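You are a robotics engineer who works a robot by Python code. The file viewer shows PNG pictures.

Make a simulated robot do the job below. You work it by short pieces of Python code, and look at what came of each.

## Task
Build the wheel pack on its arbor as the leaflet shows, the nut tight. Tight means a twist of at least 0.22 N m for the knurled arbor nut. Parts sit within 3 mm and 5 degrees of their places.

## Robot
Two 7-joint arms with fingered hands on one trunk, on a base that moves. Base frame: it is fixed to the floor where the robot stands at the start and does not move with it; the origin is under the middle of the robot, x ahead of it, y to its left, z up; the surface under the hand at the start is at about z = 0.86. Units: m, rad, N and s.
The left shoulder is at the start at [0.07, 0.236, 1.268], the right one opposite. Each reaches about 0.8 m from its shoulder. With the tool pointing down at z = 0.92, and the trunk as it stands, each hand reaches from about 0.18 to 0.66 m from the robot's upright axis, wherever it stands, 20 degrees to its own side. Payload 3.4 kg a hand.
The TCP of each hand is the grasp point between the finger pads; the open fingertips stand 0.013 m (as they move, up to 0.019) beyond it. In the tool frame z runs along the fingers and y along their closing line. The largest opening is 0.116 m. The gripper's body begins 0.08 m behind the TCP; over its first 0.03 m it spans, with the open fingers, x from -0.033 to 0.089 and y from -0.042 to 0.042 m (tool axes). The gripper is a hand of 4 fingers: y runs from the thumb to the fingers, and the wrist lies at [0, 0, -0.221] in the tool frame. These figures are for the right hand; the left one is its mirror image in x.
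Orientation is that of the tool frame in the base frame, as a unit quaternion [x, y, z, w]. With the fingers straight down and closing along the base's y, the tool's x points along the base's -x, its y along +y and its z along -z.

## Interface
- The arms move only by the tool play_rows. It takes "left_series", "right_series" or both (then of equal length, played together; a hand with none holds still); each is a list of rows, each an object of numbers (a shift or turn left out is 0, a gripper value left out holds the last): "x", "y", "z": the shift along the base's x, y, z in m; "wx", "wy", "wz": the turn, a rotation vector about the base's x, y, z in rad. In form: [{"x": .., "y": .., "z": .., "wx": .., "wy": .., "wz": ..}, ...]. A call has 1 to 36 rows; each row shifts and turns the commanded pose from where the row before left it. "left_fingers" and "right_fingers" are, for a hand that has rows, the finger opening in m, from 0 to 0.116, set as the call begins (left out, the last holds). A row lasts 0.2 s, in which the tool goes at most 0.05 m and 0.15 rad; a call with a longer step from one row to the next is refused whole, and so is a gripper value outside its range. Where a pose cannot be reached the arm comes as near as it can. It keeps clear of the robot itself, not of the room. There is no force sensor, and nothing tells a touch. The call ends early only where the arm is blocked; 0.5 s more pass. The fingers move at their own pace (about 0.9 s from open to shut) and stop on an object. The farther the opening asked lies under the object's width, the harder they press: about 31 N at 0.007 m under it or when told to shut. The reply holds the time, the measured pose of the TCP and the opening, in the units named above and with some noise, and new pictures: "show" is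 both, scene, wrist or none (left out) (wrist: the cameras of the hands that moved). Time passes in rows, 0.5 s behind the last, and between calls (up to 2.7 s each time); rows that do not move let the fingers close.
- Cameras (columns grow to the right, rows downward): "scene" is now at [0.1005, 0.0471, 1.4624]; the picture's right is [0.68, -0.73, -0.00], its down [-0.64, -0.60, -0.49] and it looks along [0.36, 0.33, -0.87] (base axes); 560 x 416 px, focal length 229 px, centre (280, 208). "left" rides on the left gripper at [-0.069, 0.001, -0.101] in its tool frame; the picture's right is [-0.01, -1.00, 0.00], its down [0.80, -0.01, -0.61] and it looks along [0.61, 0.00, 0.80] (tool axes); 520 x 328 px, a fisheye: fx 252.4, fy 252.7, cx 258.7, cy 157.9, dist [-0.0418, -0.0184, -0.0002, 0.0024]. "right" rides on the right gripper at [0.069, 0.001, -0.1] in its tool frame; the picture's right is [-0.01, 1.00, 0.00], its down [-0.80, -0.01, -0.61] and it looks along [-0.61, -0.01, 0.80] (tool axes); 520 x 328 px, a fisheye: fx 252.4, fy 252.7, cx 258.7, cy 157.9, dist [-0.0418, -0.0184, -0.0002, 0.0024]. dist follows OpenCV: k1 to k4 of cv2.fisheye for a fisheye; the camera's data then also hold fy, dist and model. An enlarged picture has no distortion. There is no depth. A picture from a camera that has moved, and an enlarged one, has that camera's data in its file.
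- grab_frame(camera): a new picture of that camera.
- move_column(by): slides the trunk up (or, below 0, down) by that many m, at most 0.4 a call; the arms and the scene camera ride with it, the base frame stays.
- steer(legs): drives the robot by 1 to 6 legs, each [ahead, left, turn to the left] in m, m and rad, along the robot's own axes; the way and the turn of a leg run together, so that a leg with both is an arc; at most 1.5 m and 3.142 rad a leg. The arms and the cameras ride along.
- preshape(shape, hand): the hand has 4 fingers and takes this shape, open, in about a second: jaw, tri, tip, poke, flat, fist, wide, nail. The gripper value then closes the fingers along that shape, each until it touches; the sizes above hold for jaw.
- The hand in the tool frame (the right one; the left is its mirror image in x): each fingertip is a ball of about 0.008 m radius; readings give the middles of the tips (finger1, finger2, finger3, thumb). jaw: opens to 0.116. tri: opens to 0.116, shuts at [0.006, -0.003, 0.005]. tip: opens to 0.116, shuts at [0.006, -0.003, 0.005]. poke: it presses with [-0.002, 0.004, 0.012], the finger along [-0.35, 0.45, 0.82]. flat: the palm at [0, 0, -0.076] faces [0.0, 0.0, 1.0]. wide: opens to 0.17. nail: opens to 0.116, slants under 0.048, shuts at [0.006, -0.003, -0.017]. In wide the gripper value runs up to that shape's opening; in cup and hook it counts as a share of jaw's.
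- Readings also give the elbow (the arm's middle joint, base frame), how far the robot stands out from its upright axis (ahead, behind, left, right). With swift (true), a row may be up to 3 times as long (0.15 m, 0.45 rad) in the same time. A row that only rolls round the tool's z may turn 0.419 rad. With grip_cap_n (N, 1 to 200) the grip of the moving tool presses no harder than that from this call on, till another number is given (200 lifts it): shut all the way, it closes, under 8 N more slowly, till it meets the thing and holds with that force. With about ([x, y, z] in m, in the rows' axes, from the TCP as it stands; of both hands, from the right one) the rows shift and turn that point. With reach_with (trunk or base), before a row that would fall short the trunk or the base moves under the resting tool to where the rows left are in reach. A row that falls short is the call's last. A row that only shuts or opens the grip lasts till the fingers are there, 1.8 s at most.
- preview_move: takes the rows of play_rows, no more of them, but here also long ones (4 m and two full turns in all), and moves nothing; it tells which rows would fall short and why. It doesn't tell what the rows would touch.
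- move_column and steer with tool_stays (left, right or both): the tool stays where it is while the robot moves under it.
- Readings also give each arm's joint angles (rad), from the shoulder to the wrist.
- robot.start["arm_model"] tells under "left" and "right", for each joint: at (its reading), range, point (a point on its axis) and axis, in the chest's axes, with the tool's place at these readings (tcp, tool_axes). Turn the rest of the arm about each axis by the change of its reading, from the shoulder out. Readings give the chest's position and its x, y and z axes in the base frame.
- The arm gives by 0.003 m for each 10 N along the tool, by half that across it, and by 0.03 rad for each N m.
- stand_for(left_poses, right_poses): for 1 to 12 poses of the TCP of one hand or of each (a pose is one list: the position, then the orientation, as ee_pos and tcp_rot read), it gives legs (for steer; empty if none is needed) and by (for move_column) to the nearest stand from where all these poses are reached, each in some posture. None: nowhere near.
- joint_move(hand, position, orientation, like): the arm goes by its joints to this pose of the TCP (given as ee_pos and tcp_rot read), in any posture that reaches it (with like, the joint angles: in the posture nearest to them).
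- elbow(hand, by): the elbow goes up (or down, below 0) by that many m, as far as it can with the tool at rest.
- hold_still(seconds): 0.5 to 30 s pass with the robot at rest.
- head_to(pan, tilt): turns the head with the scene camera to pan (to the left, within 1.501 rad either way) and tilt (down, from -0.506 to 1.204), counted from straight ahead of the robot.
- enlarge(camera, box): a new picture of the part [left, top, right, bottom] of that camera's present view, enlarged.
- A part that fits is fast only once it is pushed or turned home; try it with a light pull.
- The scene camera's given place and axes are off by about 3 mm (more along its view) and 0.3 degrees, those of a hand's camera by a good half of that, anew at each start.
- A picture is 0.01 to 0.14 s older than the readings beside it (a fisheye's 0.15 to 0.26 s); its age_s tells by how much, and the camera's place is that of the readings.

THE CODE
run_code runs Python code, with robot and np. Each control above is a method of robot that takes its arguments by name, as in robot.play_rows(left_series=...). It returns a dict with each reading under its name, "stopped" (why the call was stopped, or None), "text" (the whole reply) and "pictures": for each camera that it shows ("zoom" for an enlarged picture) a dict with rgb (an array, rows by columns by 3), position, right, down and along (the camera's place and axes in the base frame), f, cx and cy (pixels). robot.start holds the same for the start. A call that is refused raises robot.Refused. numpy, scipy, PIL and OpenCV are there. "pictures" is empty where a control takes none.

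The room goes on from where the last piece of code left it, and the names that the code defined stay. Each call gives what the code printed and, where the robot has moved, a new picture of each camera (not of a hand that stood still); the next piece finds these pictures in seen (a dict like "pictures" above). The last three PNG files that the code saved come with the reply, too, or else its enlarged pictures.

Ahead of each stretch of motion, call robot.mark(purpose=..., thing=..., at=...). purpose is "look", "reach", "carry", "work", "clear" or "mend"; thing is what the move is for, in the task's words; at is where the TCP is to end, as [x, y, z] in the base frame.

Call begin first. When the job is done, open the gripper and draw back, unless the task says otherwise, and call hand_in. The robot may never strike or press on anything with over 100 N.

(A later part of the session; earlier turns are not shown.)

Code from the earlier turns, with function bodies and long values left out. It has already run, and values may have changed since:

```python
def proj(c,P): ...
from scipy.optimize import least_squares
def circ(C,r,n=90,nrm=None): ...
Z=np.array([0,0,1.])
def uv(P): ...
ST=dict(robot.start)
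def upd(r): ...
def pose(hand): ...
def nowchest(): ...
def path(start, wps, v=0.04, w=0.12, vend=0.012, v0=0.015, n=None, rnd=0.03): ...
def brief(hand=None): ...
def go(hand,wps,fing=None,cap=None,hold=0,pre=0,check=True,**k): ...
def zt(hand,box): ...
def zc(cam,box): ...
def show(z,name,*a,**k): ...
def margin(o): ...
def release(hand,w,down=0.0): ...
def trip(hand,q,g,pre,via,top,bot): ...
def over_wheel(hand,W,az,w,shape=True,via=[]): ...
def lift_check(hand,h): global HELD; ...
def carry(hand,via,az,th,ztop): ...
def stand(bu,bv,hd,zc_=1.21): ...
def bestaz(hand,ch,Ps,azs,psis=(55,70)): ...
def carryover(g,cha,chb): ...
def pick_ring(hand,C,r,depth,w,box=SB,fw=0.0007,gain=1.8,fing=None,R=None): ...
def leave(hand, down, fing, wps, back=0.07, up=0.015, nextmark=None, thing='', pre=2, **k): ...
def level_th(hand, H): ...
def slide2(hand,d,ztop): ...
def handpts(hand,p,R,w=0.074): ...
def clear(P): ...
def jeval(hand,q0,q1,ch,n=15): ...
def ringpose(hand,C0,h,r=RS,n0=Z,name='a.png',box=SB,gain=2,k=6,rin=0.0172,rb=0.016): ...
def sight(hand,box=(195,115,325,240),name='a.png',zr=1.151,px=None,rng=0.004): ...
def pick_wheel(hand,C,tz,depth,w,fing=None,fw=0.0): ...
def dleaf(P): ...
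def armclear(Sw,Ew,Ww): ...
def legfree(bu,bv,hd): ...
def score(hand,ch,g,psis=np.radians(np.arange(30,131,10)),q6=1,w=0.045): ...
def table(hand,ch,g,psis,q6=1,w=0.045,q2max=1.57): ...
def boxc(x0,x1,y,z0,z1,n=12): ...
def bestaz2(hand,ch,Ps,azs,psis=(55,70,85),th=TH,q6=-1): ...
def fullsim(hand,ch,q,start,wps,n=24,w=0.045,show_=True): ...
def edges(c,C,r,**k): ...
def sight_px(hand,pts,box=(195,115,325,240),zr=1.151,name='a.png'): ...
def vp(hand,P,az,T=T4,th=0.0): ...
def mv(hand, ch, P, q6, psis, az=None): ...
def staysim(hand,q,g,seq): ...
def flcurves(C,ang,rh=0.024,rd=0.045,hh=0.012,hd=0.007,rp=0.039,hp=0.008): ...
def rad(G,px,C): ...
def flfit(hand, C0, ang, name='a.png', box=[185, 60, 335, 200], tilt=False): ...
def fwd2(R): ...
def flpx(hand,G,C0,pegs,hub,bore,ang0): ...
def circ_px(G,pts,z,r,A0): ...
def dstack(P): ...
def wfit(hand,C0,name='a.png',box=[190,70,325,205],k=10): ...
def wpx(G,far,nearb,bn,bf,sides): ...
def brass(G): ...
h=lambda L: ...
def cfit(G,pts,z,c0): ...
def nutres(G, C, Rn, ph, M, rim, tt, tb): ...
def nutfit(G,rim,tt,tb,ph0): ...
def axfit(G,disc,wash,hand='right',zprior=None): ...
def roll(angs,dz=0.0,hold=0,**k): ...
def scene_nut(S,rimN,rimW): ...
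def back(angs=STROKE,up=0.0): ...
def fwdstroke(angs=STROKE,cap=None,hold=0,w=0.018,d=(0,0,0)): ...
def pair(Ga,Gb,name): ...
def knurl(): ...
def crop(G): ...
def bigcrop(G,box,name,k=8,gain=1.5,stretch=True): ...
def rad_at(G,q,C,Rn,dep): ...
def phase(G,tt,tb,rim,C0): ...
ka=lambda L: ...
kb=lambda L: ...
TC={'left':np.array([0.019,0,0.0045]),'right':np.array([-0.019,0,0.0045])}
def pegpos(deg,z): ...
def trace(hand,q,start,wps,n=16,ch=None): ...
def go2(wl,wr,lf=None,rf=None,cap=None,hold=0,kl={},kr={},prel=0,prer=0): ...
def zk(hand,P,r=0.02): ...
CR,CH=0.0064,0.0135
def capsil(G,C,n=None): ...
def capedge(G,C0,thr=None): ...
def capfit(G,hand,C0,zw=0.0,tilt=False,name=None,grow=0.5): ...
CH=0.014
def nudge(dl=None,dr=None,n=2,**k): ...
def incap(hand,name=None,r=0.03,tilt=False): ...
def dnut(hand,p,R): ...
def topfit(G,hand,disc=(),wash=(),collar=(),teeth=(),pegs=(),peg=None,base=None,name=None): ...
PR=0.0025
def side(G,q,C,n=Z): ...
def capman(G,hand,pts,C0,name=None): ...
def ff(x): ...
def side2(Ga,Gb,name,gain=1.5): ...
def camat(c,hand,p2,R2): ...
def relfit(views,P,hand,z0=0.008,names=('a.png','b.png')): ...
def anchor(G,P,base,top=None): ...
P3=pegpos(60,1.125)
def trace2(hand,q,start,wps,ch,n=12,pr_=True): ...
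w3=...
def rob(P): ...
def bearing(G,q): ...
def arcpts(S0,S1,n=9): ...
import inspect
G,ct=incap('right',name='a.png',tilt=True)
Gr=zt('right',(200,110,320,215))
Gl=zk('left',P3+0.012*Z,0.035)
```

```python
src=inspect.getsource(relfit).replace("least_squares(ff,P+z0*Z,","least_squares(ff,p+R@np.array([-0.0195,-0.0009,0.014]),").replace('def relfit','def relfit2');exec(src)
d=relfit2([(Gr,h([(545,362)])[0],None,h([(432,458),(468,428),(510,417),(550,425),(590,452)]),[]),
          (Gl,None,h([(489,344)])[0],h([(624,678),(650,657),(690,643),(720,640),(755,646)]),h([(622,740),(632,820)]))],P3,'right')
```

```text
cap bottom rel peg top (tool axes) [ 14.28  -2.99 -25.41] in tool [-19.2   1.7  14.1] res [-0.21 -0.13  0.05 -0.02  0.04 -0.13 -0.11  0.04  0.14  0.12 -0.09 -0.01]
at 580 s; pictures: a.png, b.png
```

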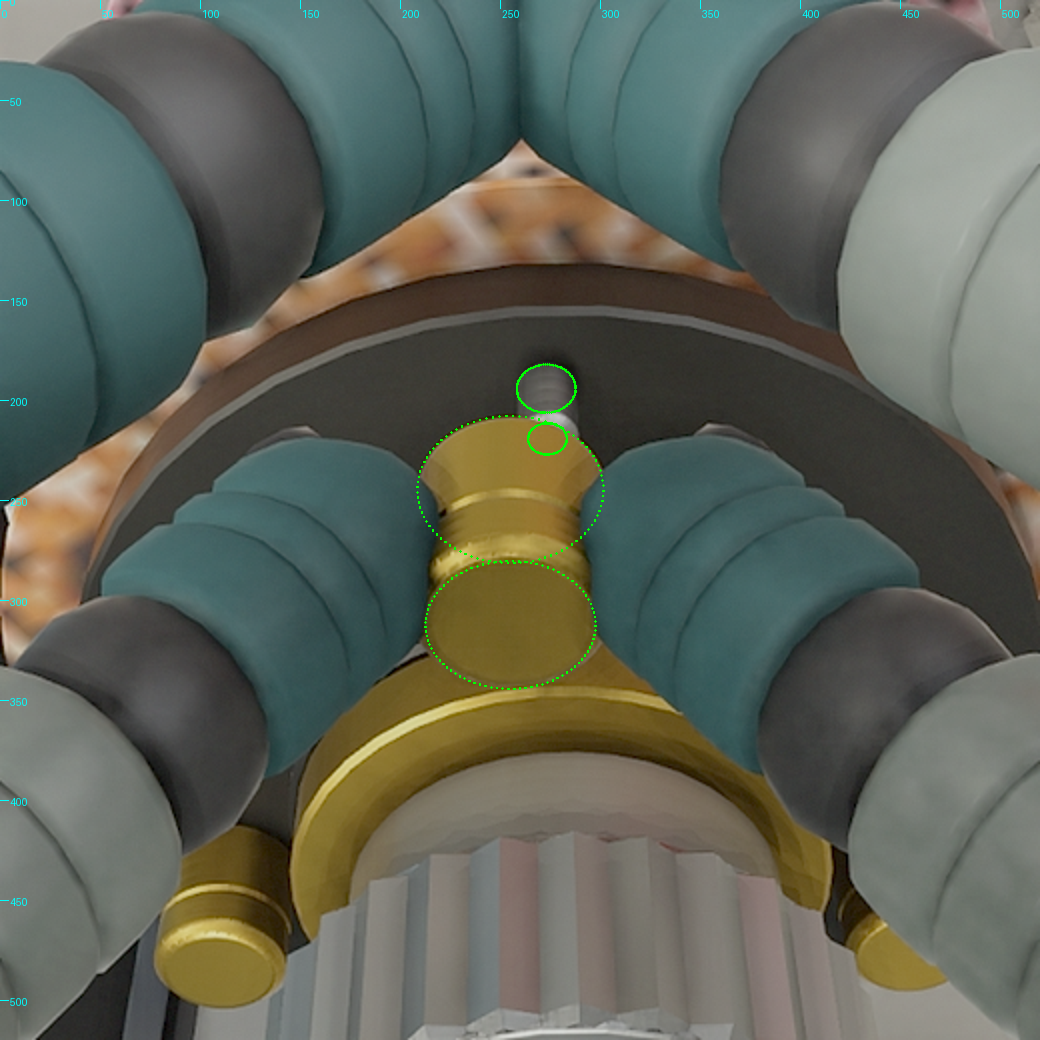

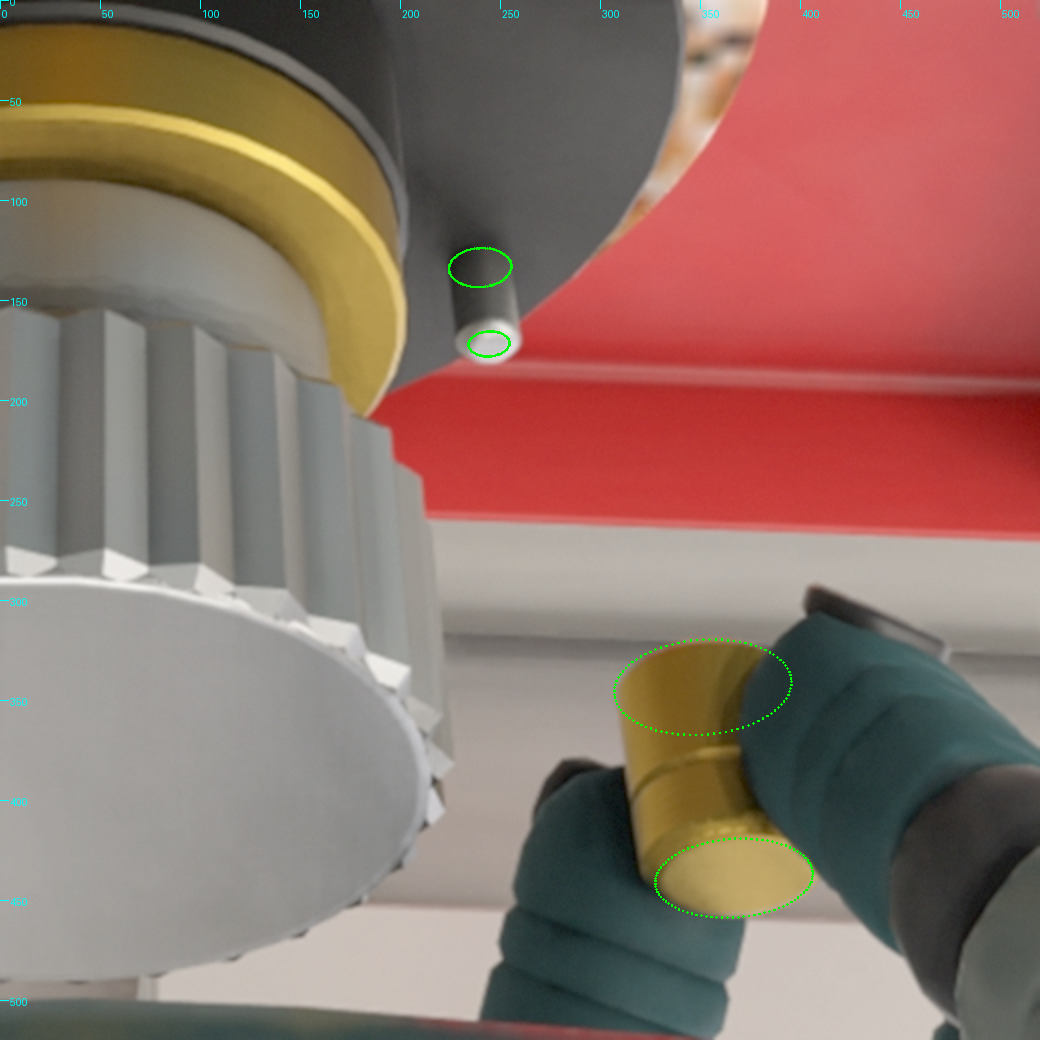

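```python
p,R=pose('right')
r=go('right',[(p+R@np.array([-0.0115,0.0024,0.0135]),R),(p+R@np.array([-0.0138,0.0027,0.0212]),R)],v=0.012,vend=0.005,check=False,rnd=0.006,hold=1)
brief('right');print(dnut('right',*pose('right')))
Gr=zt('right',(220,125,300,205)); show(Gr,'a.png',gain=1.7)
Gl=zk('left',P3+0.004*Z,0.022); show(Gl,'b.png',gain=1.7)
```

```text
right tcp [0.3169 0.4079 1.1436] pinch uv [0.4197 0.2708 1.1386] tilt 0.1 w 0.0028 q [1.316, 0.539, -1.442, 2.025, -1.772, 1.66, -0.351] elb [0.6  0.03 1.34]
t 581.6 base [0.103, 0.0933, 1.121] chest [0.105, 0.0964, 1.4028] stopped None
0.0051761109738024
at 582 s; pictures: scene, right, a.png, b.png
```

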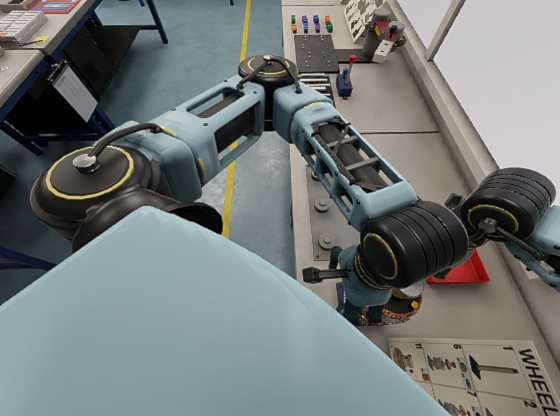

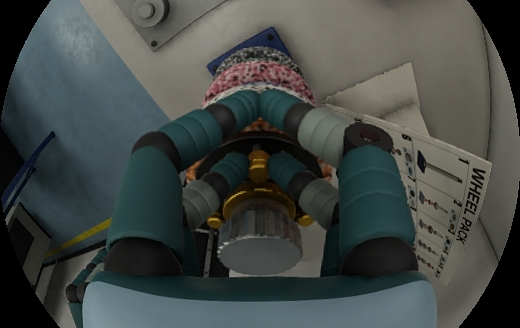

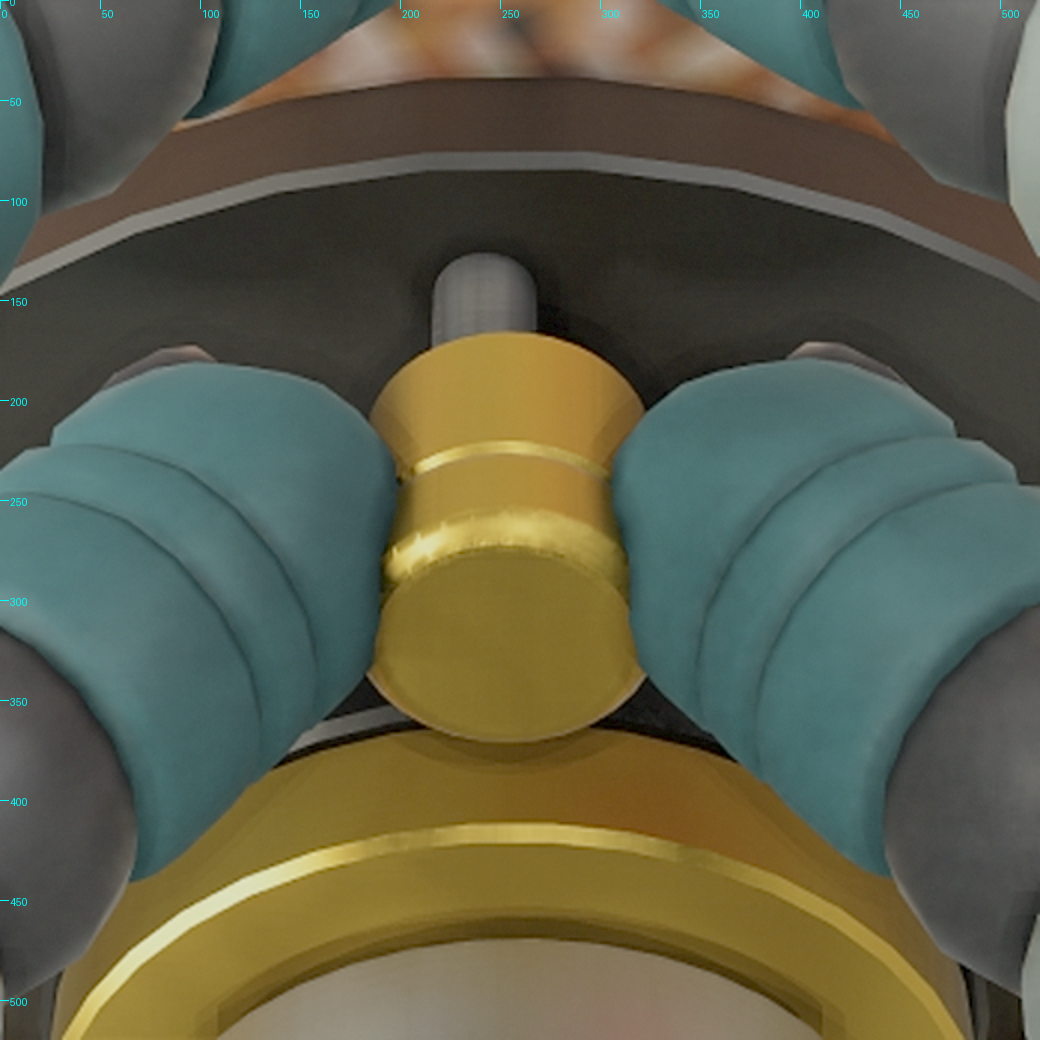

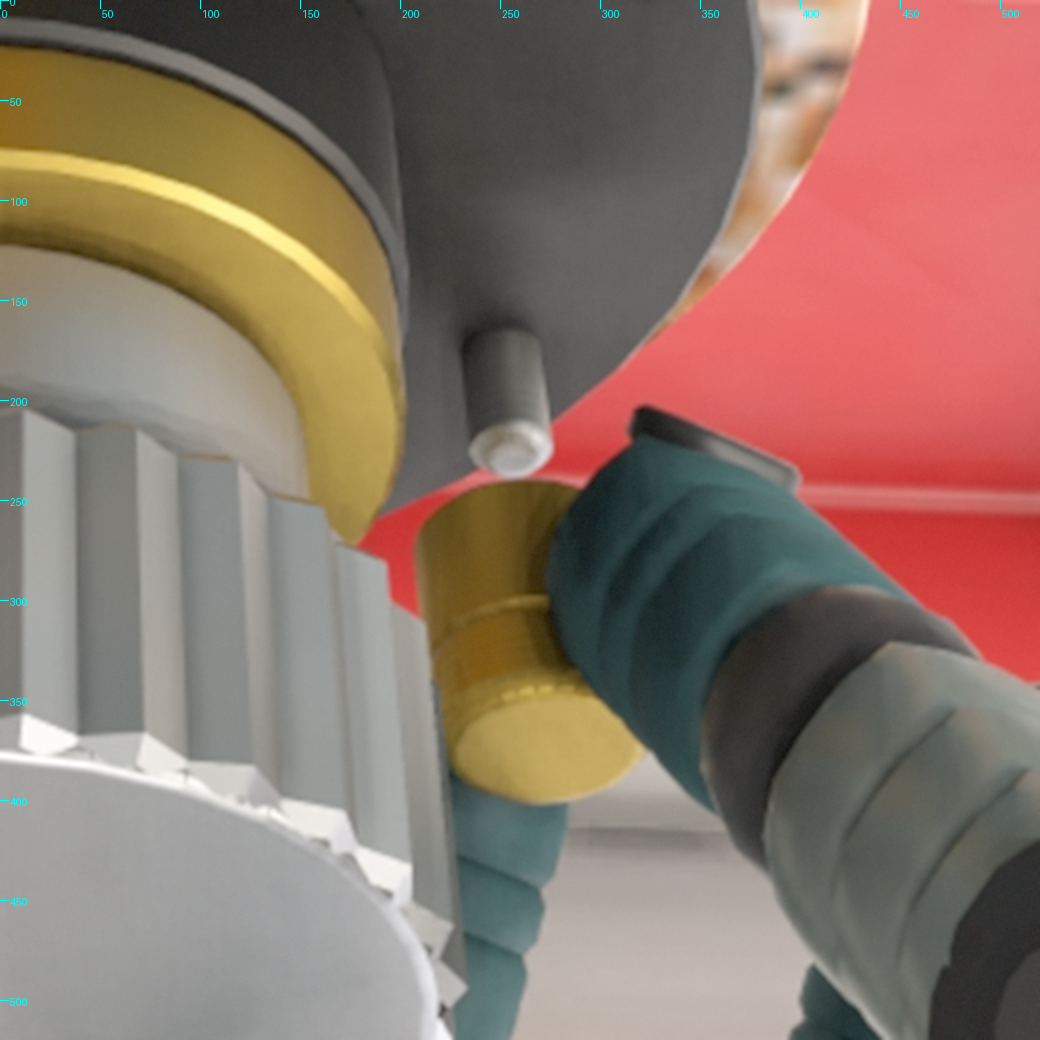

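```python
d=relfit2([(Gr,h([(485,252)])[0],None,h([(372,408),(400,370),(450,341),(508,332),(570,342),(615,368),(643,405)]),[]),
          (Gl,None,h([(512,455)])[0],h([(420,528),(445,503),(480,486),(525,480),(570,486)]),h([(419,590),(428,640)]))],P3,'right')
```

```text
cap bottom rel peg top (tool axes) [ 0.87  1.03 -5.22] in tool [-19.4   0.   13.4] res [-0.05 -0.06 -0.06 -0.08 -0.    0.05  0.07  0.03  0.01  0.07  0.03 -0.02  0.02 -0.25]
at 582 s; pictures: a.png, b.png
```

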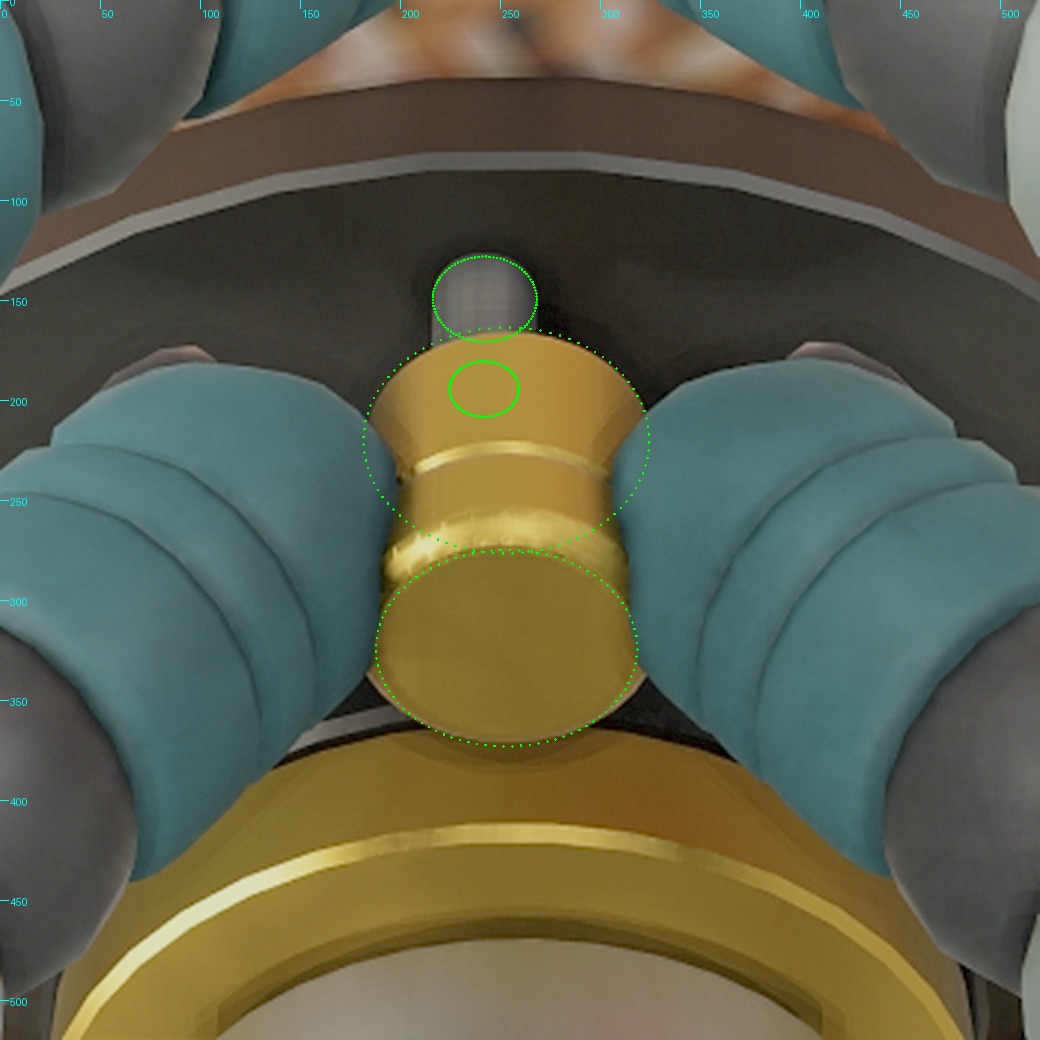

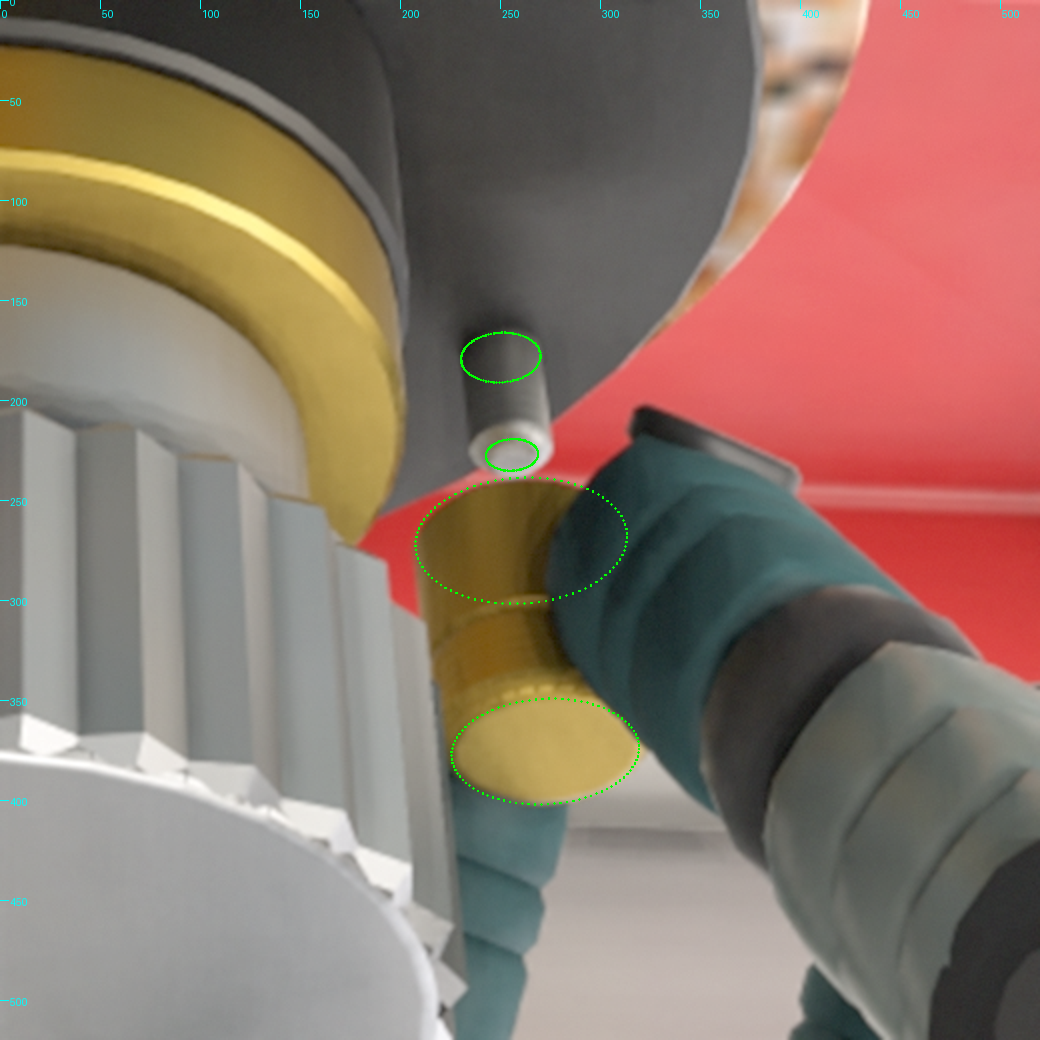

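```python
r=nudge(dr=(-0.7,-0.85,4.3))
brief('right')
Gr=zt('right',(220,125,300,205)); show(Gr,'a.png',gain=1.7)
Gl=zk('left',P3+0.004*Z,0.022); show(Gl,'b.png',gain=1.7)
```

```text
right tcp [0.3163 0.4061 1.1388] pinch uv [0.4186 0.2693 1.1338] tilt 0.1 w 0.0028 q [1.309, 0.538, -1.449, 2.026, -1.782, 1.653, -0.349] elb [0.6  0.03 1.34]
t 582.2 base [0.103, 0.0933, 1.121] chest [0.1051, 0.0964, 1.4028] stopped None
at 582 s; pictures: scene, right, a.png, b.png
```

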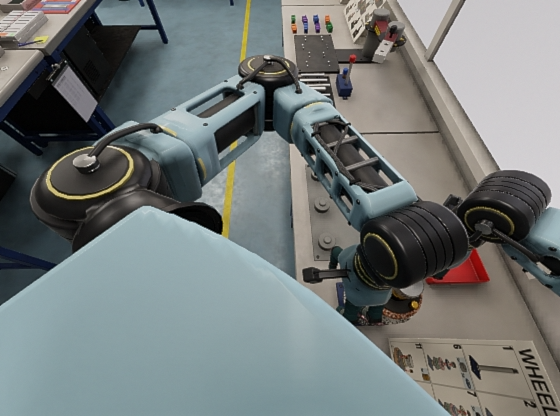

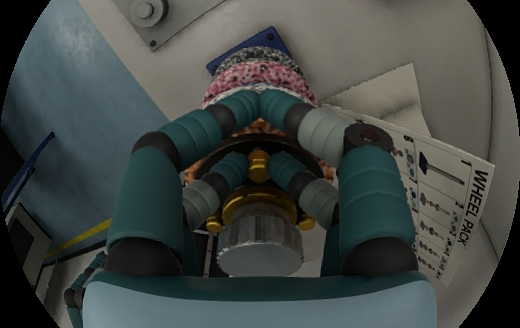

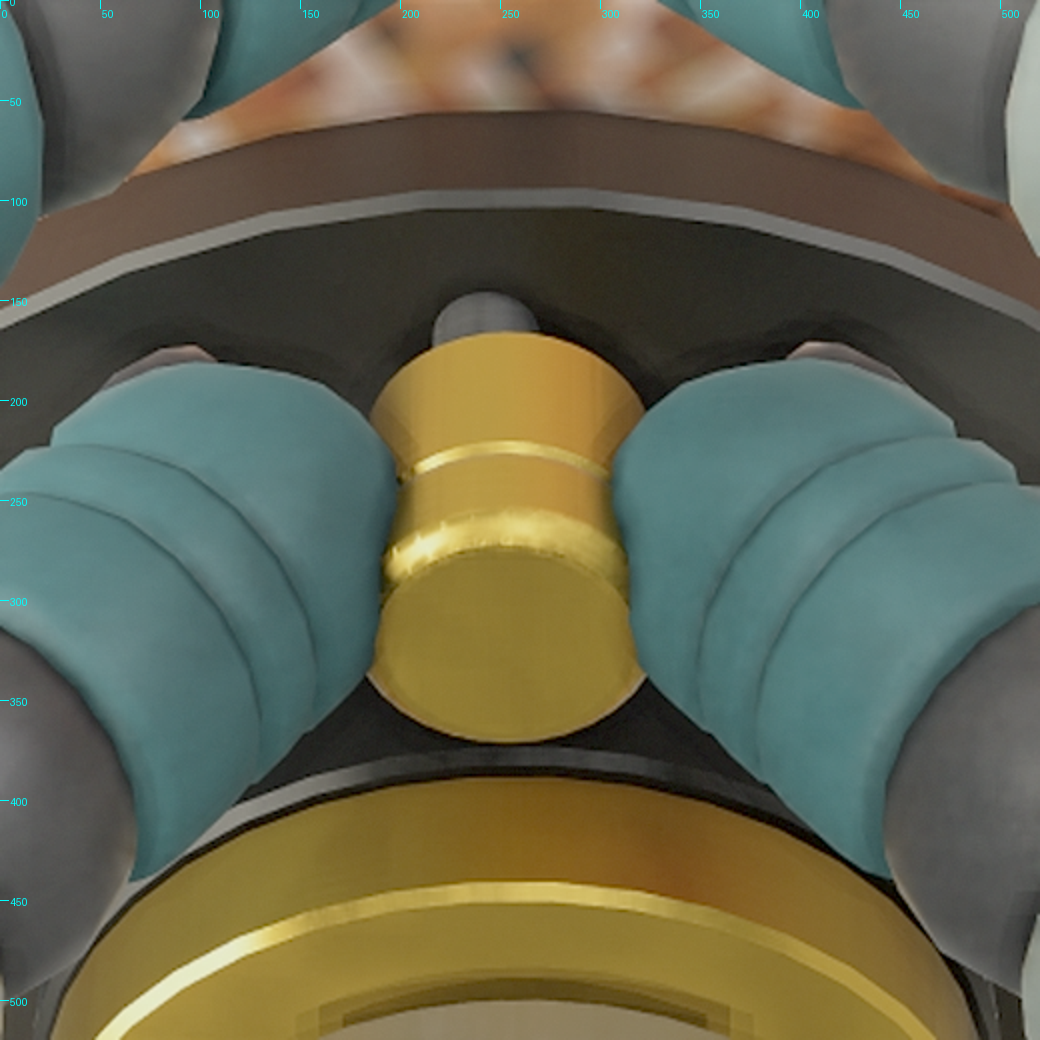

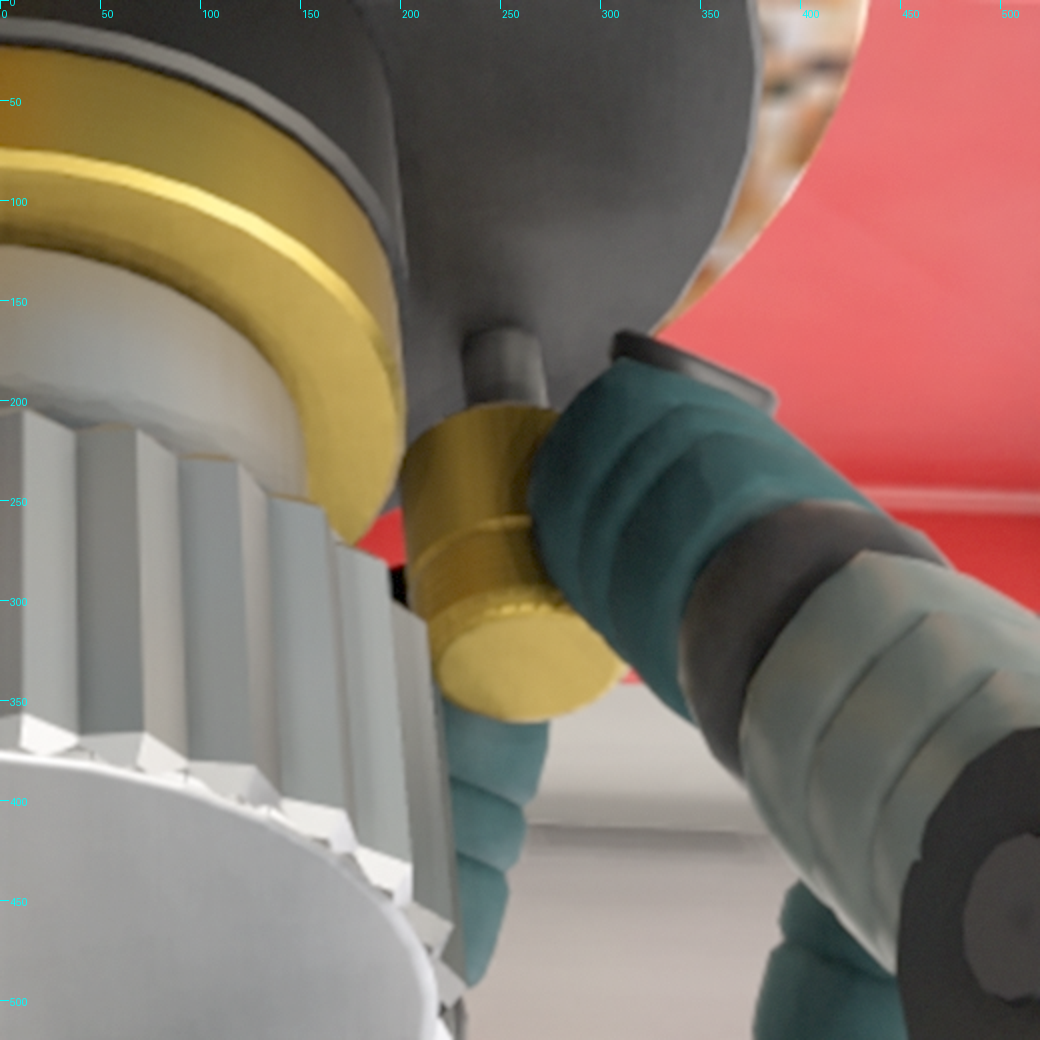

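```python
d=relfit2([(Gr,h([(486,291)])[0],None,h([(372,408),(400,370),(450,341),(508,332),(570,342),(615,368),(643,405)]),[]),
          (Gl,None,h([(512,455)])[0],h([(406,452),(430,427),(465,410),(510,404),(552,409)]),h([(403,510),(410,580)]))],P3,'right')
```

```text
cap bottom rel peg top (tool axes) [-0.18  0.84 -0.45] in tool [-18.5   0.   13.3] res [-0.12 -0.13 -0.11 -0.1  -0.    0.07  0.1  -0.07 -0.04  0.07  0.08  0.11 -0.11 -0.17]
at 582 s; pictures: a.png, b.png
```

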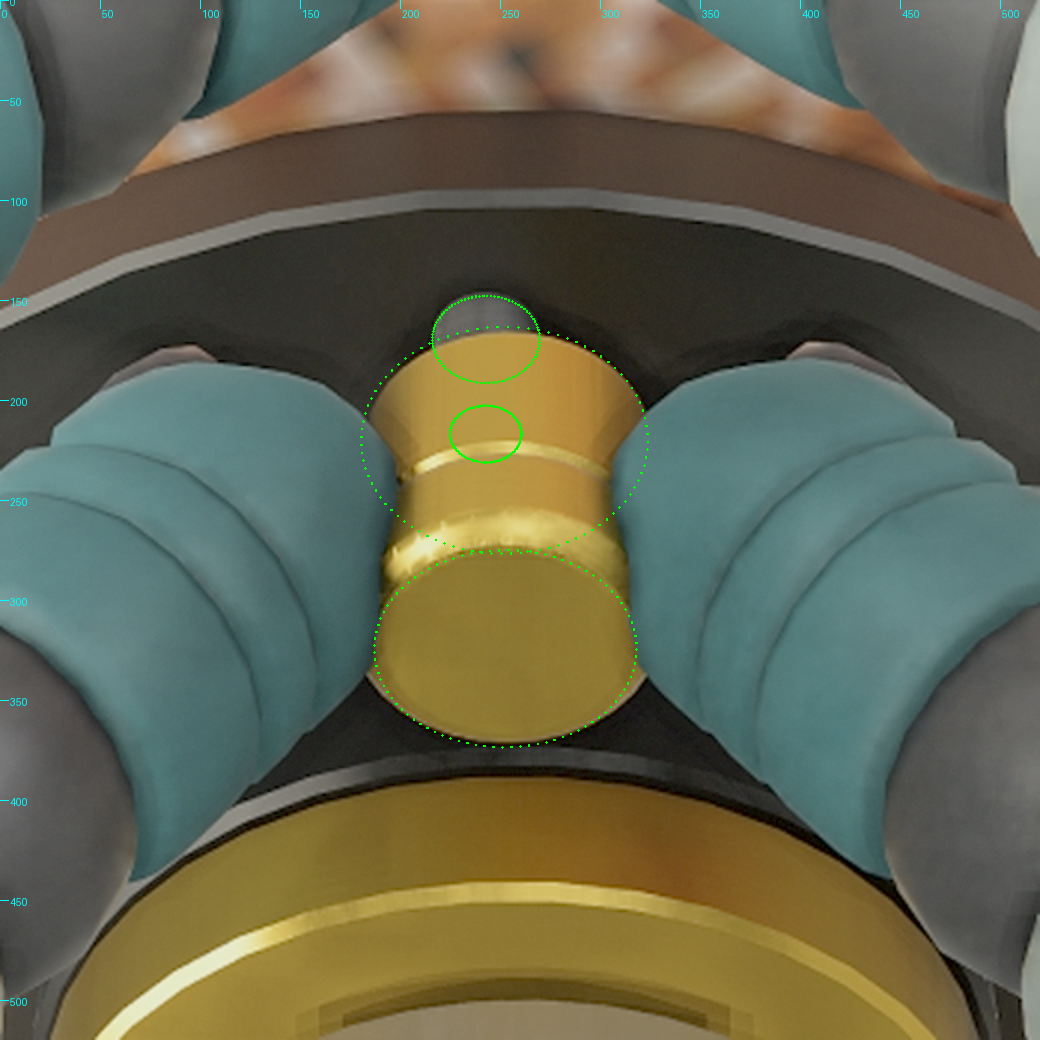

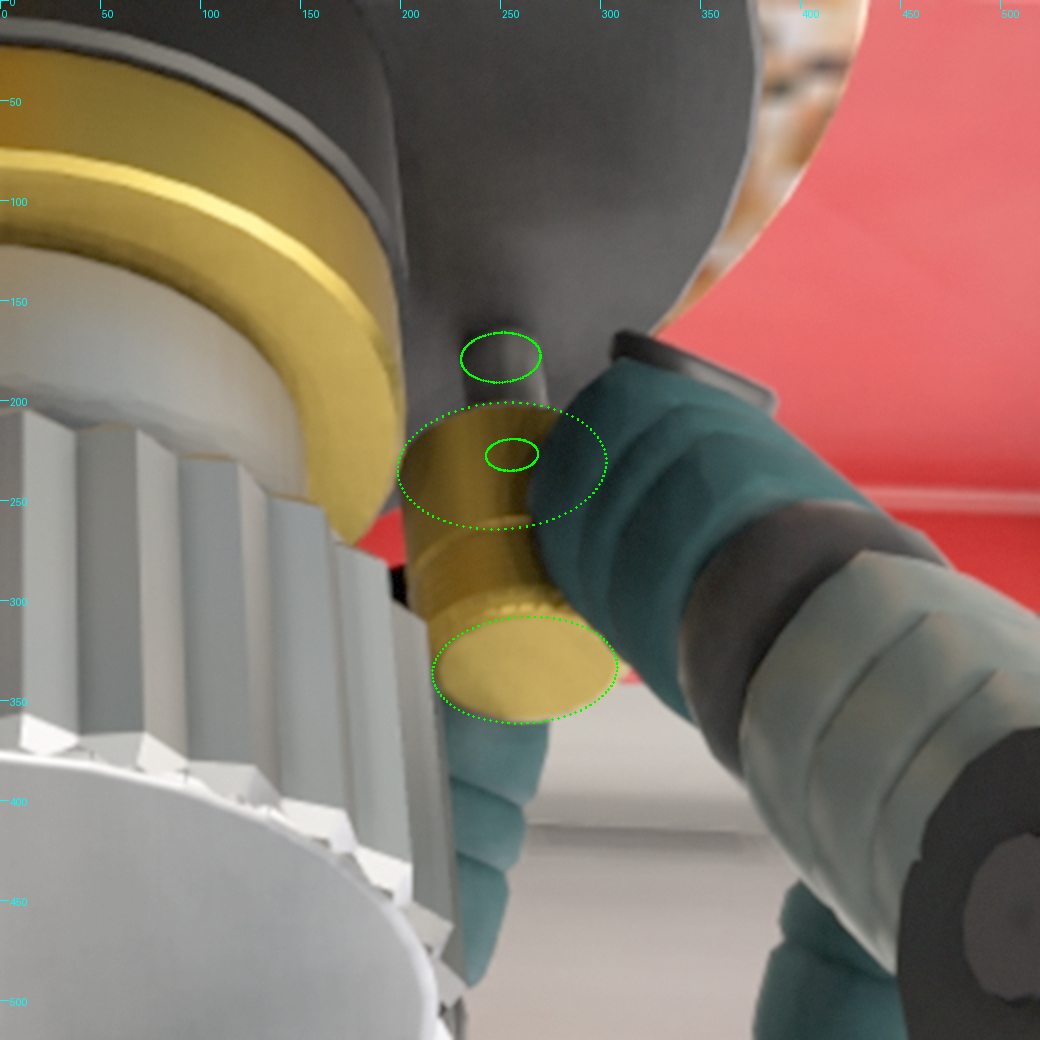

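```python
robot.mark(purpose='work',thing='brass cap',at=list(map(float,pose('right')[0]-0.008*Z)))
def trows(L):
    R=pose('right')[1];return [dict(zip('xyz',map(float,R@(np.array(a)*1e-3)))) for a in L]
z0=pose('right')[0][2]
r=upd(robot.play_rows(right_series=trows([(0.1,-0.8,0),(0,0,0.4),(0,0,1.6),(0,0,1.7),(0,0,0)])))
brief('right');print('down',(z0-pose('right')[0][2])*1e3)
Gr1=zt('right',(220,125,300,205)); Gl1=zk('left',P3+0.004*Z,0.022)
side2(Gr,Gr1,'a.png',1.7);side2(Gl,Gl1,'b.png',1.7)
```

```text
right tcp [0.314  0.4067 1.1356] pinch uv [0.4166 0.2706 1.1306] tilt 0.1 w 0.0028 q [1.304, 0.532, -1.457, 2.025, -1.792, 1.648, -0.344] elb [0.6  0.03 1.34]
t 583.4 base [0.103, 0.0933, 1.121] chest [0.1069, 0.0973, 1.4036] stopped None
down 3.2000000000000917
at 583 s; pictures: scene, right, a.png, b.png
```

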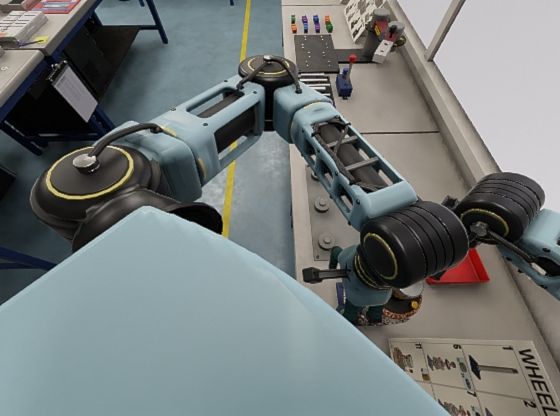

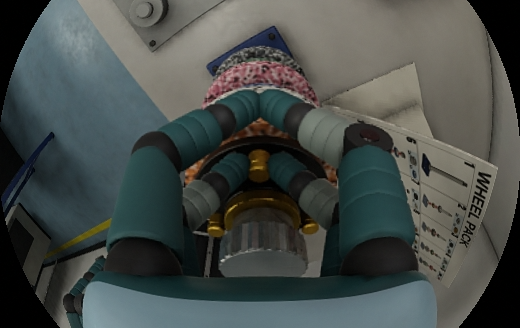

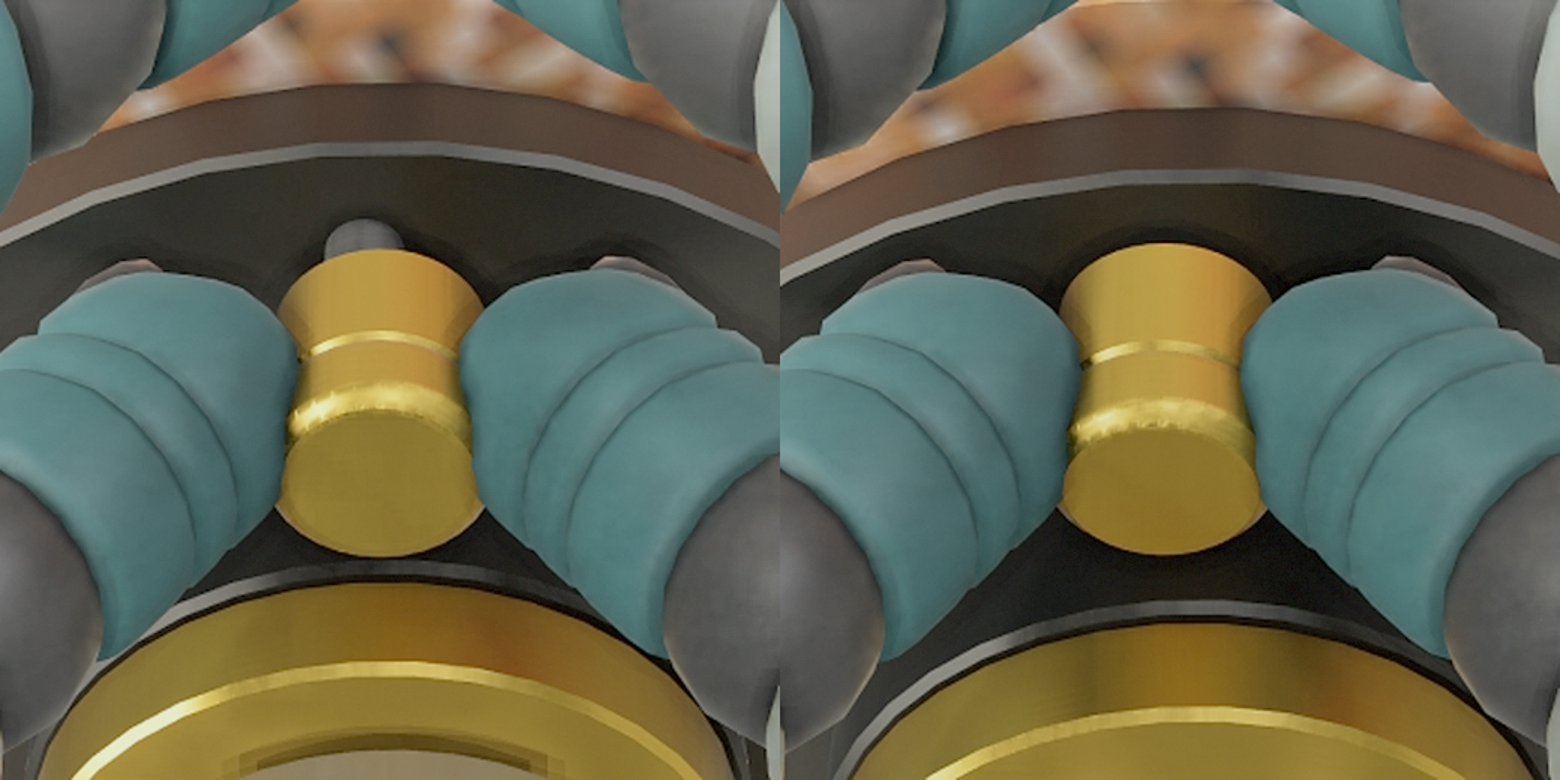

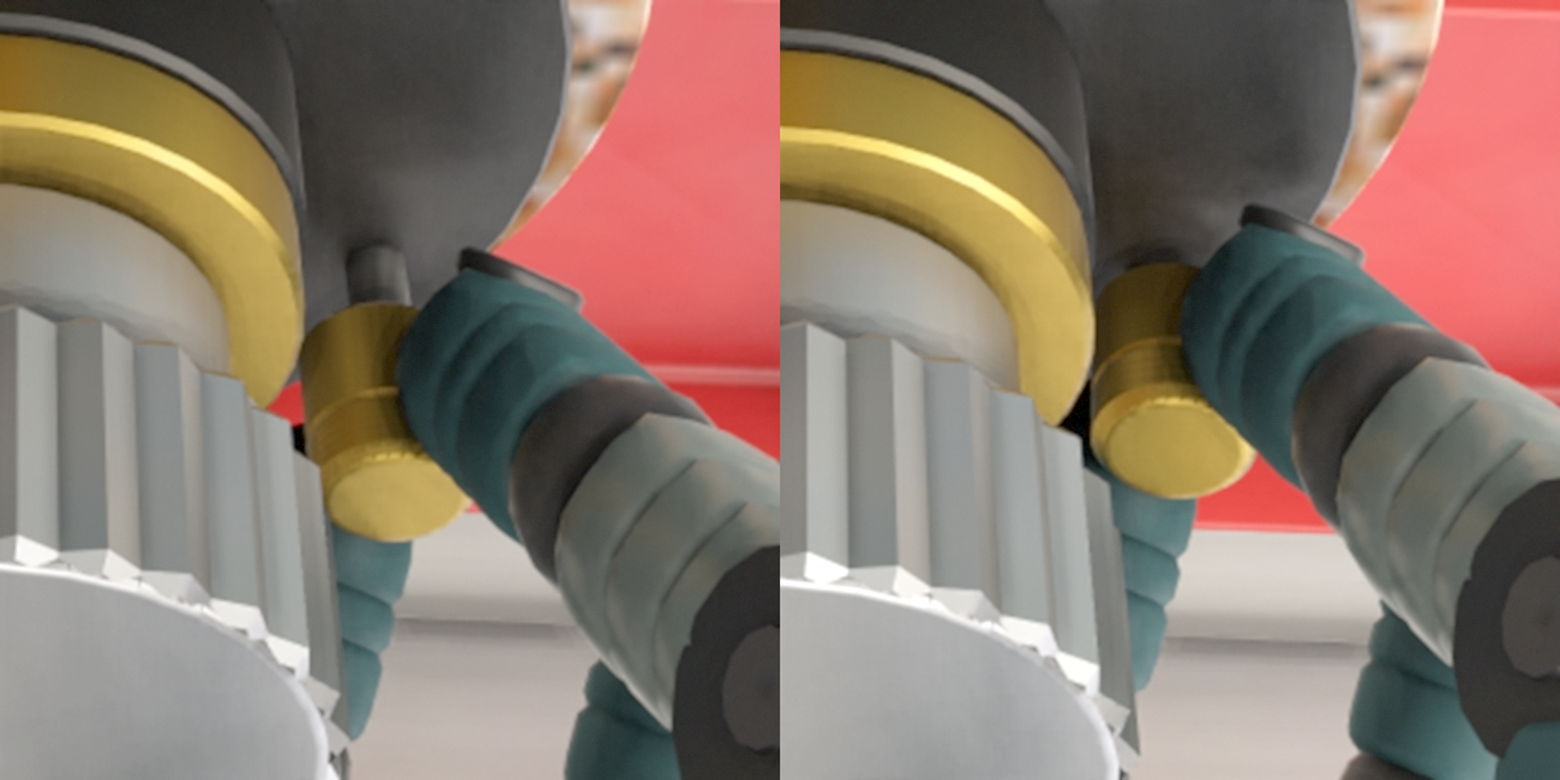

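```python
show(Gr1,'a.png',gain=1.7); show(Gl1,'b.png',gain=1.7)
```

```text
at 583 s; pictures: a.png, b.png
```

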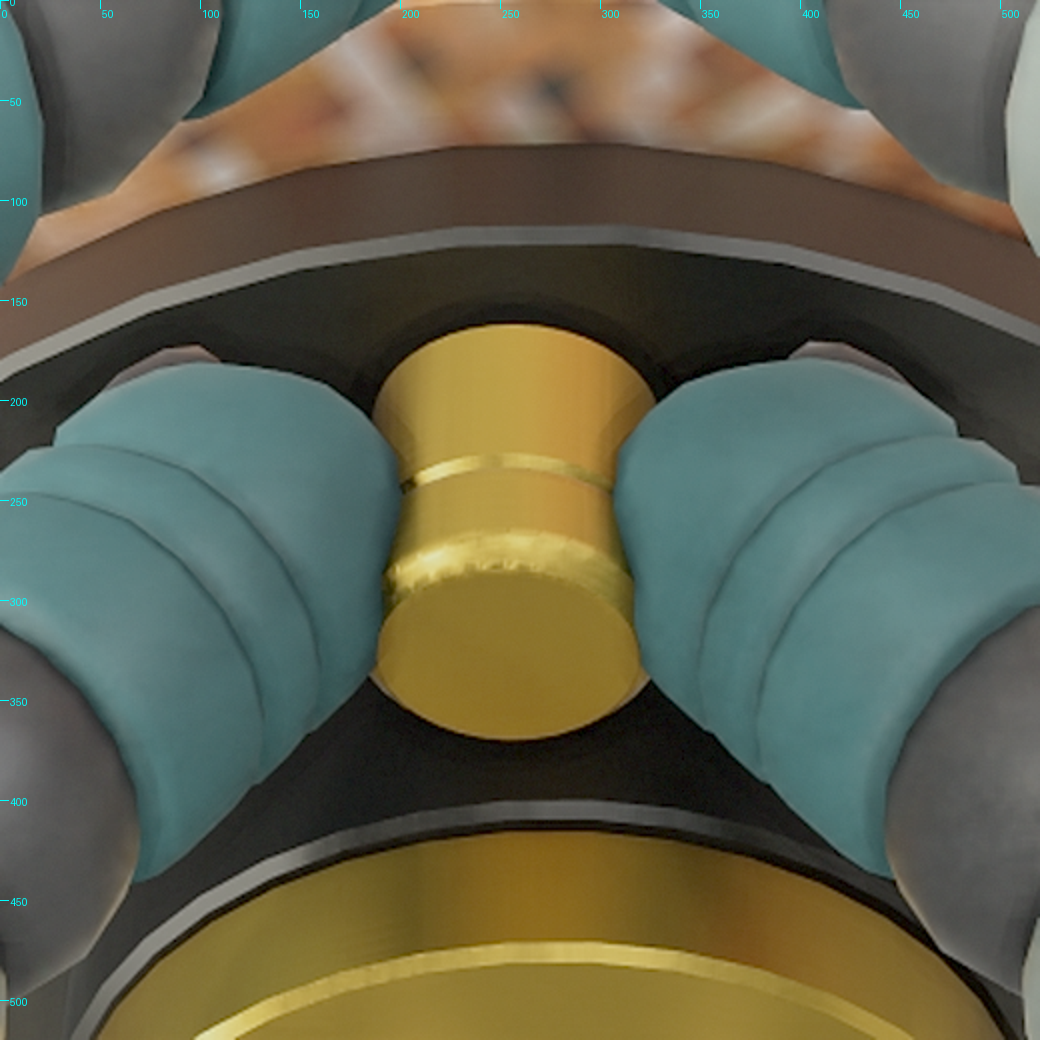

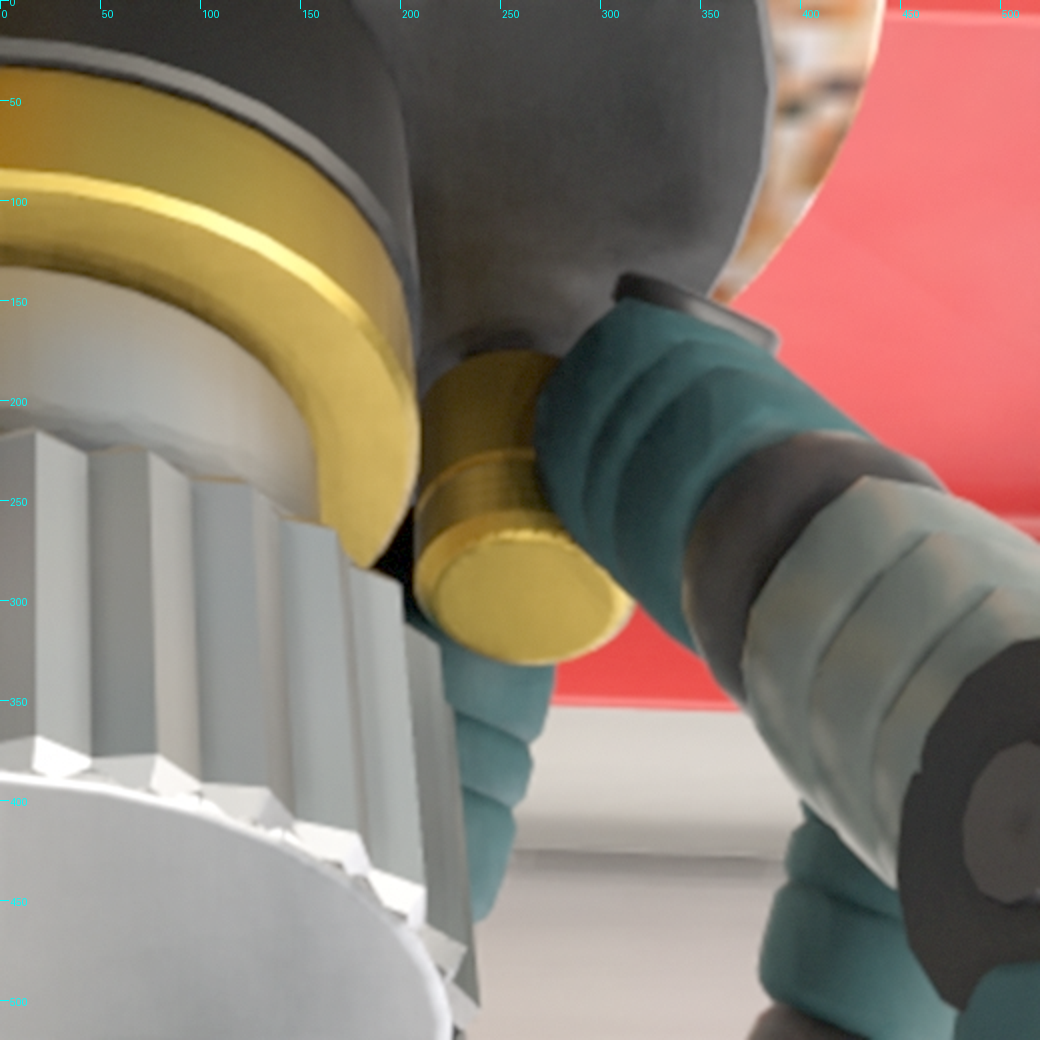

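```python
def tiltfit(views,P,hand,names=('a.png','b.png')):
    V_=[(anchor(G,P,b,t),arc,sd,top) for G,b,t,arc,sd,top in views];p,R=pose(hand)
    def dpoly(Q,q):
        A=Q;B=np.roll(Q,-1,0);e=B-A;t=np.clip(((q-A)*e).sum(1)/(e*e).sum(1),0,1);k=np.argmin(np.linalg.norm(A+t[:,None]*e-q,axis=1))
        dd=q-(A+t[:,None]*e)[k];return np.linalg.norm(dd)*np.sign(dd@(q-Q.mean(0)))
    def ff(x):
        n=Z+np.r_[x[3:5],0];n/=np.linalg.norm(n);c=x[:3];o=[]
        for G,arc,sd,top in V_:
            E=capsil(G,c+CH*n,n)[1].equations
            o+=[(E[:,:2]@np.array(q)+E[:,2]).max() for q in arc+sd]
            Q=proj(G,circ(c+CH*n,0.00535,nrm=n));o+=[dpoly(Q,np.array(q)) for q in top]
        return o
    s=least_squares(ff,np.r_[p+R@np.array([-0.0185,0,0.0135]),0,0],x_scale=[1e-3]*3+[.05]*2);c=s.x[:3];n=Z+np.r_[s.x[3:5],0];n/=np.linalg.norm(n)
    print('bottom rel peg top',(R.T@(c-P)*1e3).round(2),'pinch rel',(R.T@(c+0.009*n-P)*1e3).round(2),'axis',(R.T@n).round(3),'rms %.2f'%np.sqrt(np.mean(s.fun**2)))
    for (G,_,_,_),nm in zip(V_,names): show(G,nm,gain=1.7,curves=[circ(c,CR,nrm=n),circ(c+CH*n,0.00535,nrm=n),circ(P-0.0072*Z,PR),circ(P,0.0016)])
tiltfit([(Gr1,h([(521,330)])[0],None,h([(374,408),(405,360),(455,332),(515,324),(575,333),(625,362),(654,398)]),[],h([(378,650),(410,595),(508,570),(600,592),(641,655),(600,715),(510,740),(420,716)])),
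 (Gl1,None,h([(524,474)])[0],h([(425,400),(450,370),(485,355),(520,351),(555,356),(450,643),(530,665),(600,645),(634,605)]),h([(418,500),(416,570)]),h([(436,595),(470,552),(525,540),(616,598),(590,640),(525,655),(462,636)]))],P3,'right')
```

```text
bottom rel peg top [-0.01 -0.31  3.85] pinch rel [-1.05 -0.56 -5.08] axis [-0.116 -0.028 -0.993] rms 1.62
at 583 s; pictures: a.png, b.png
```

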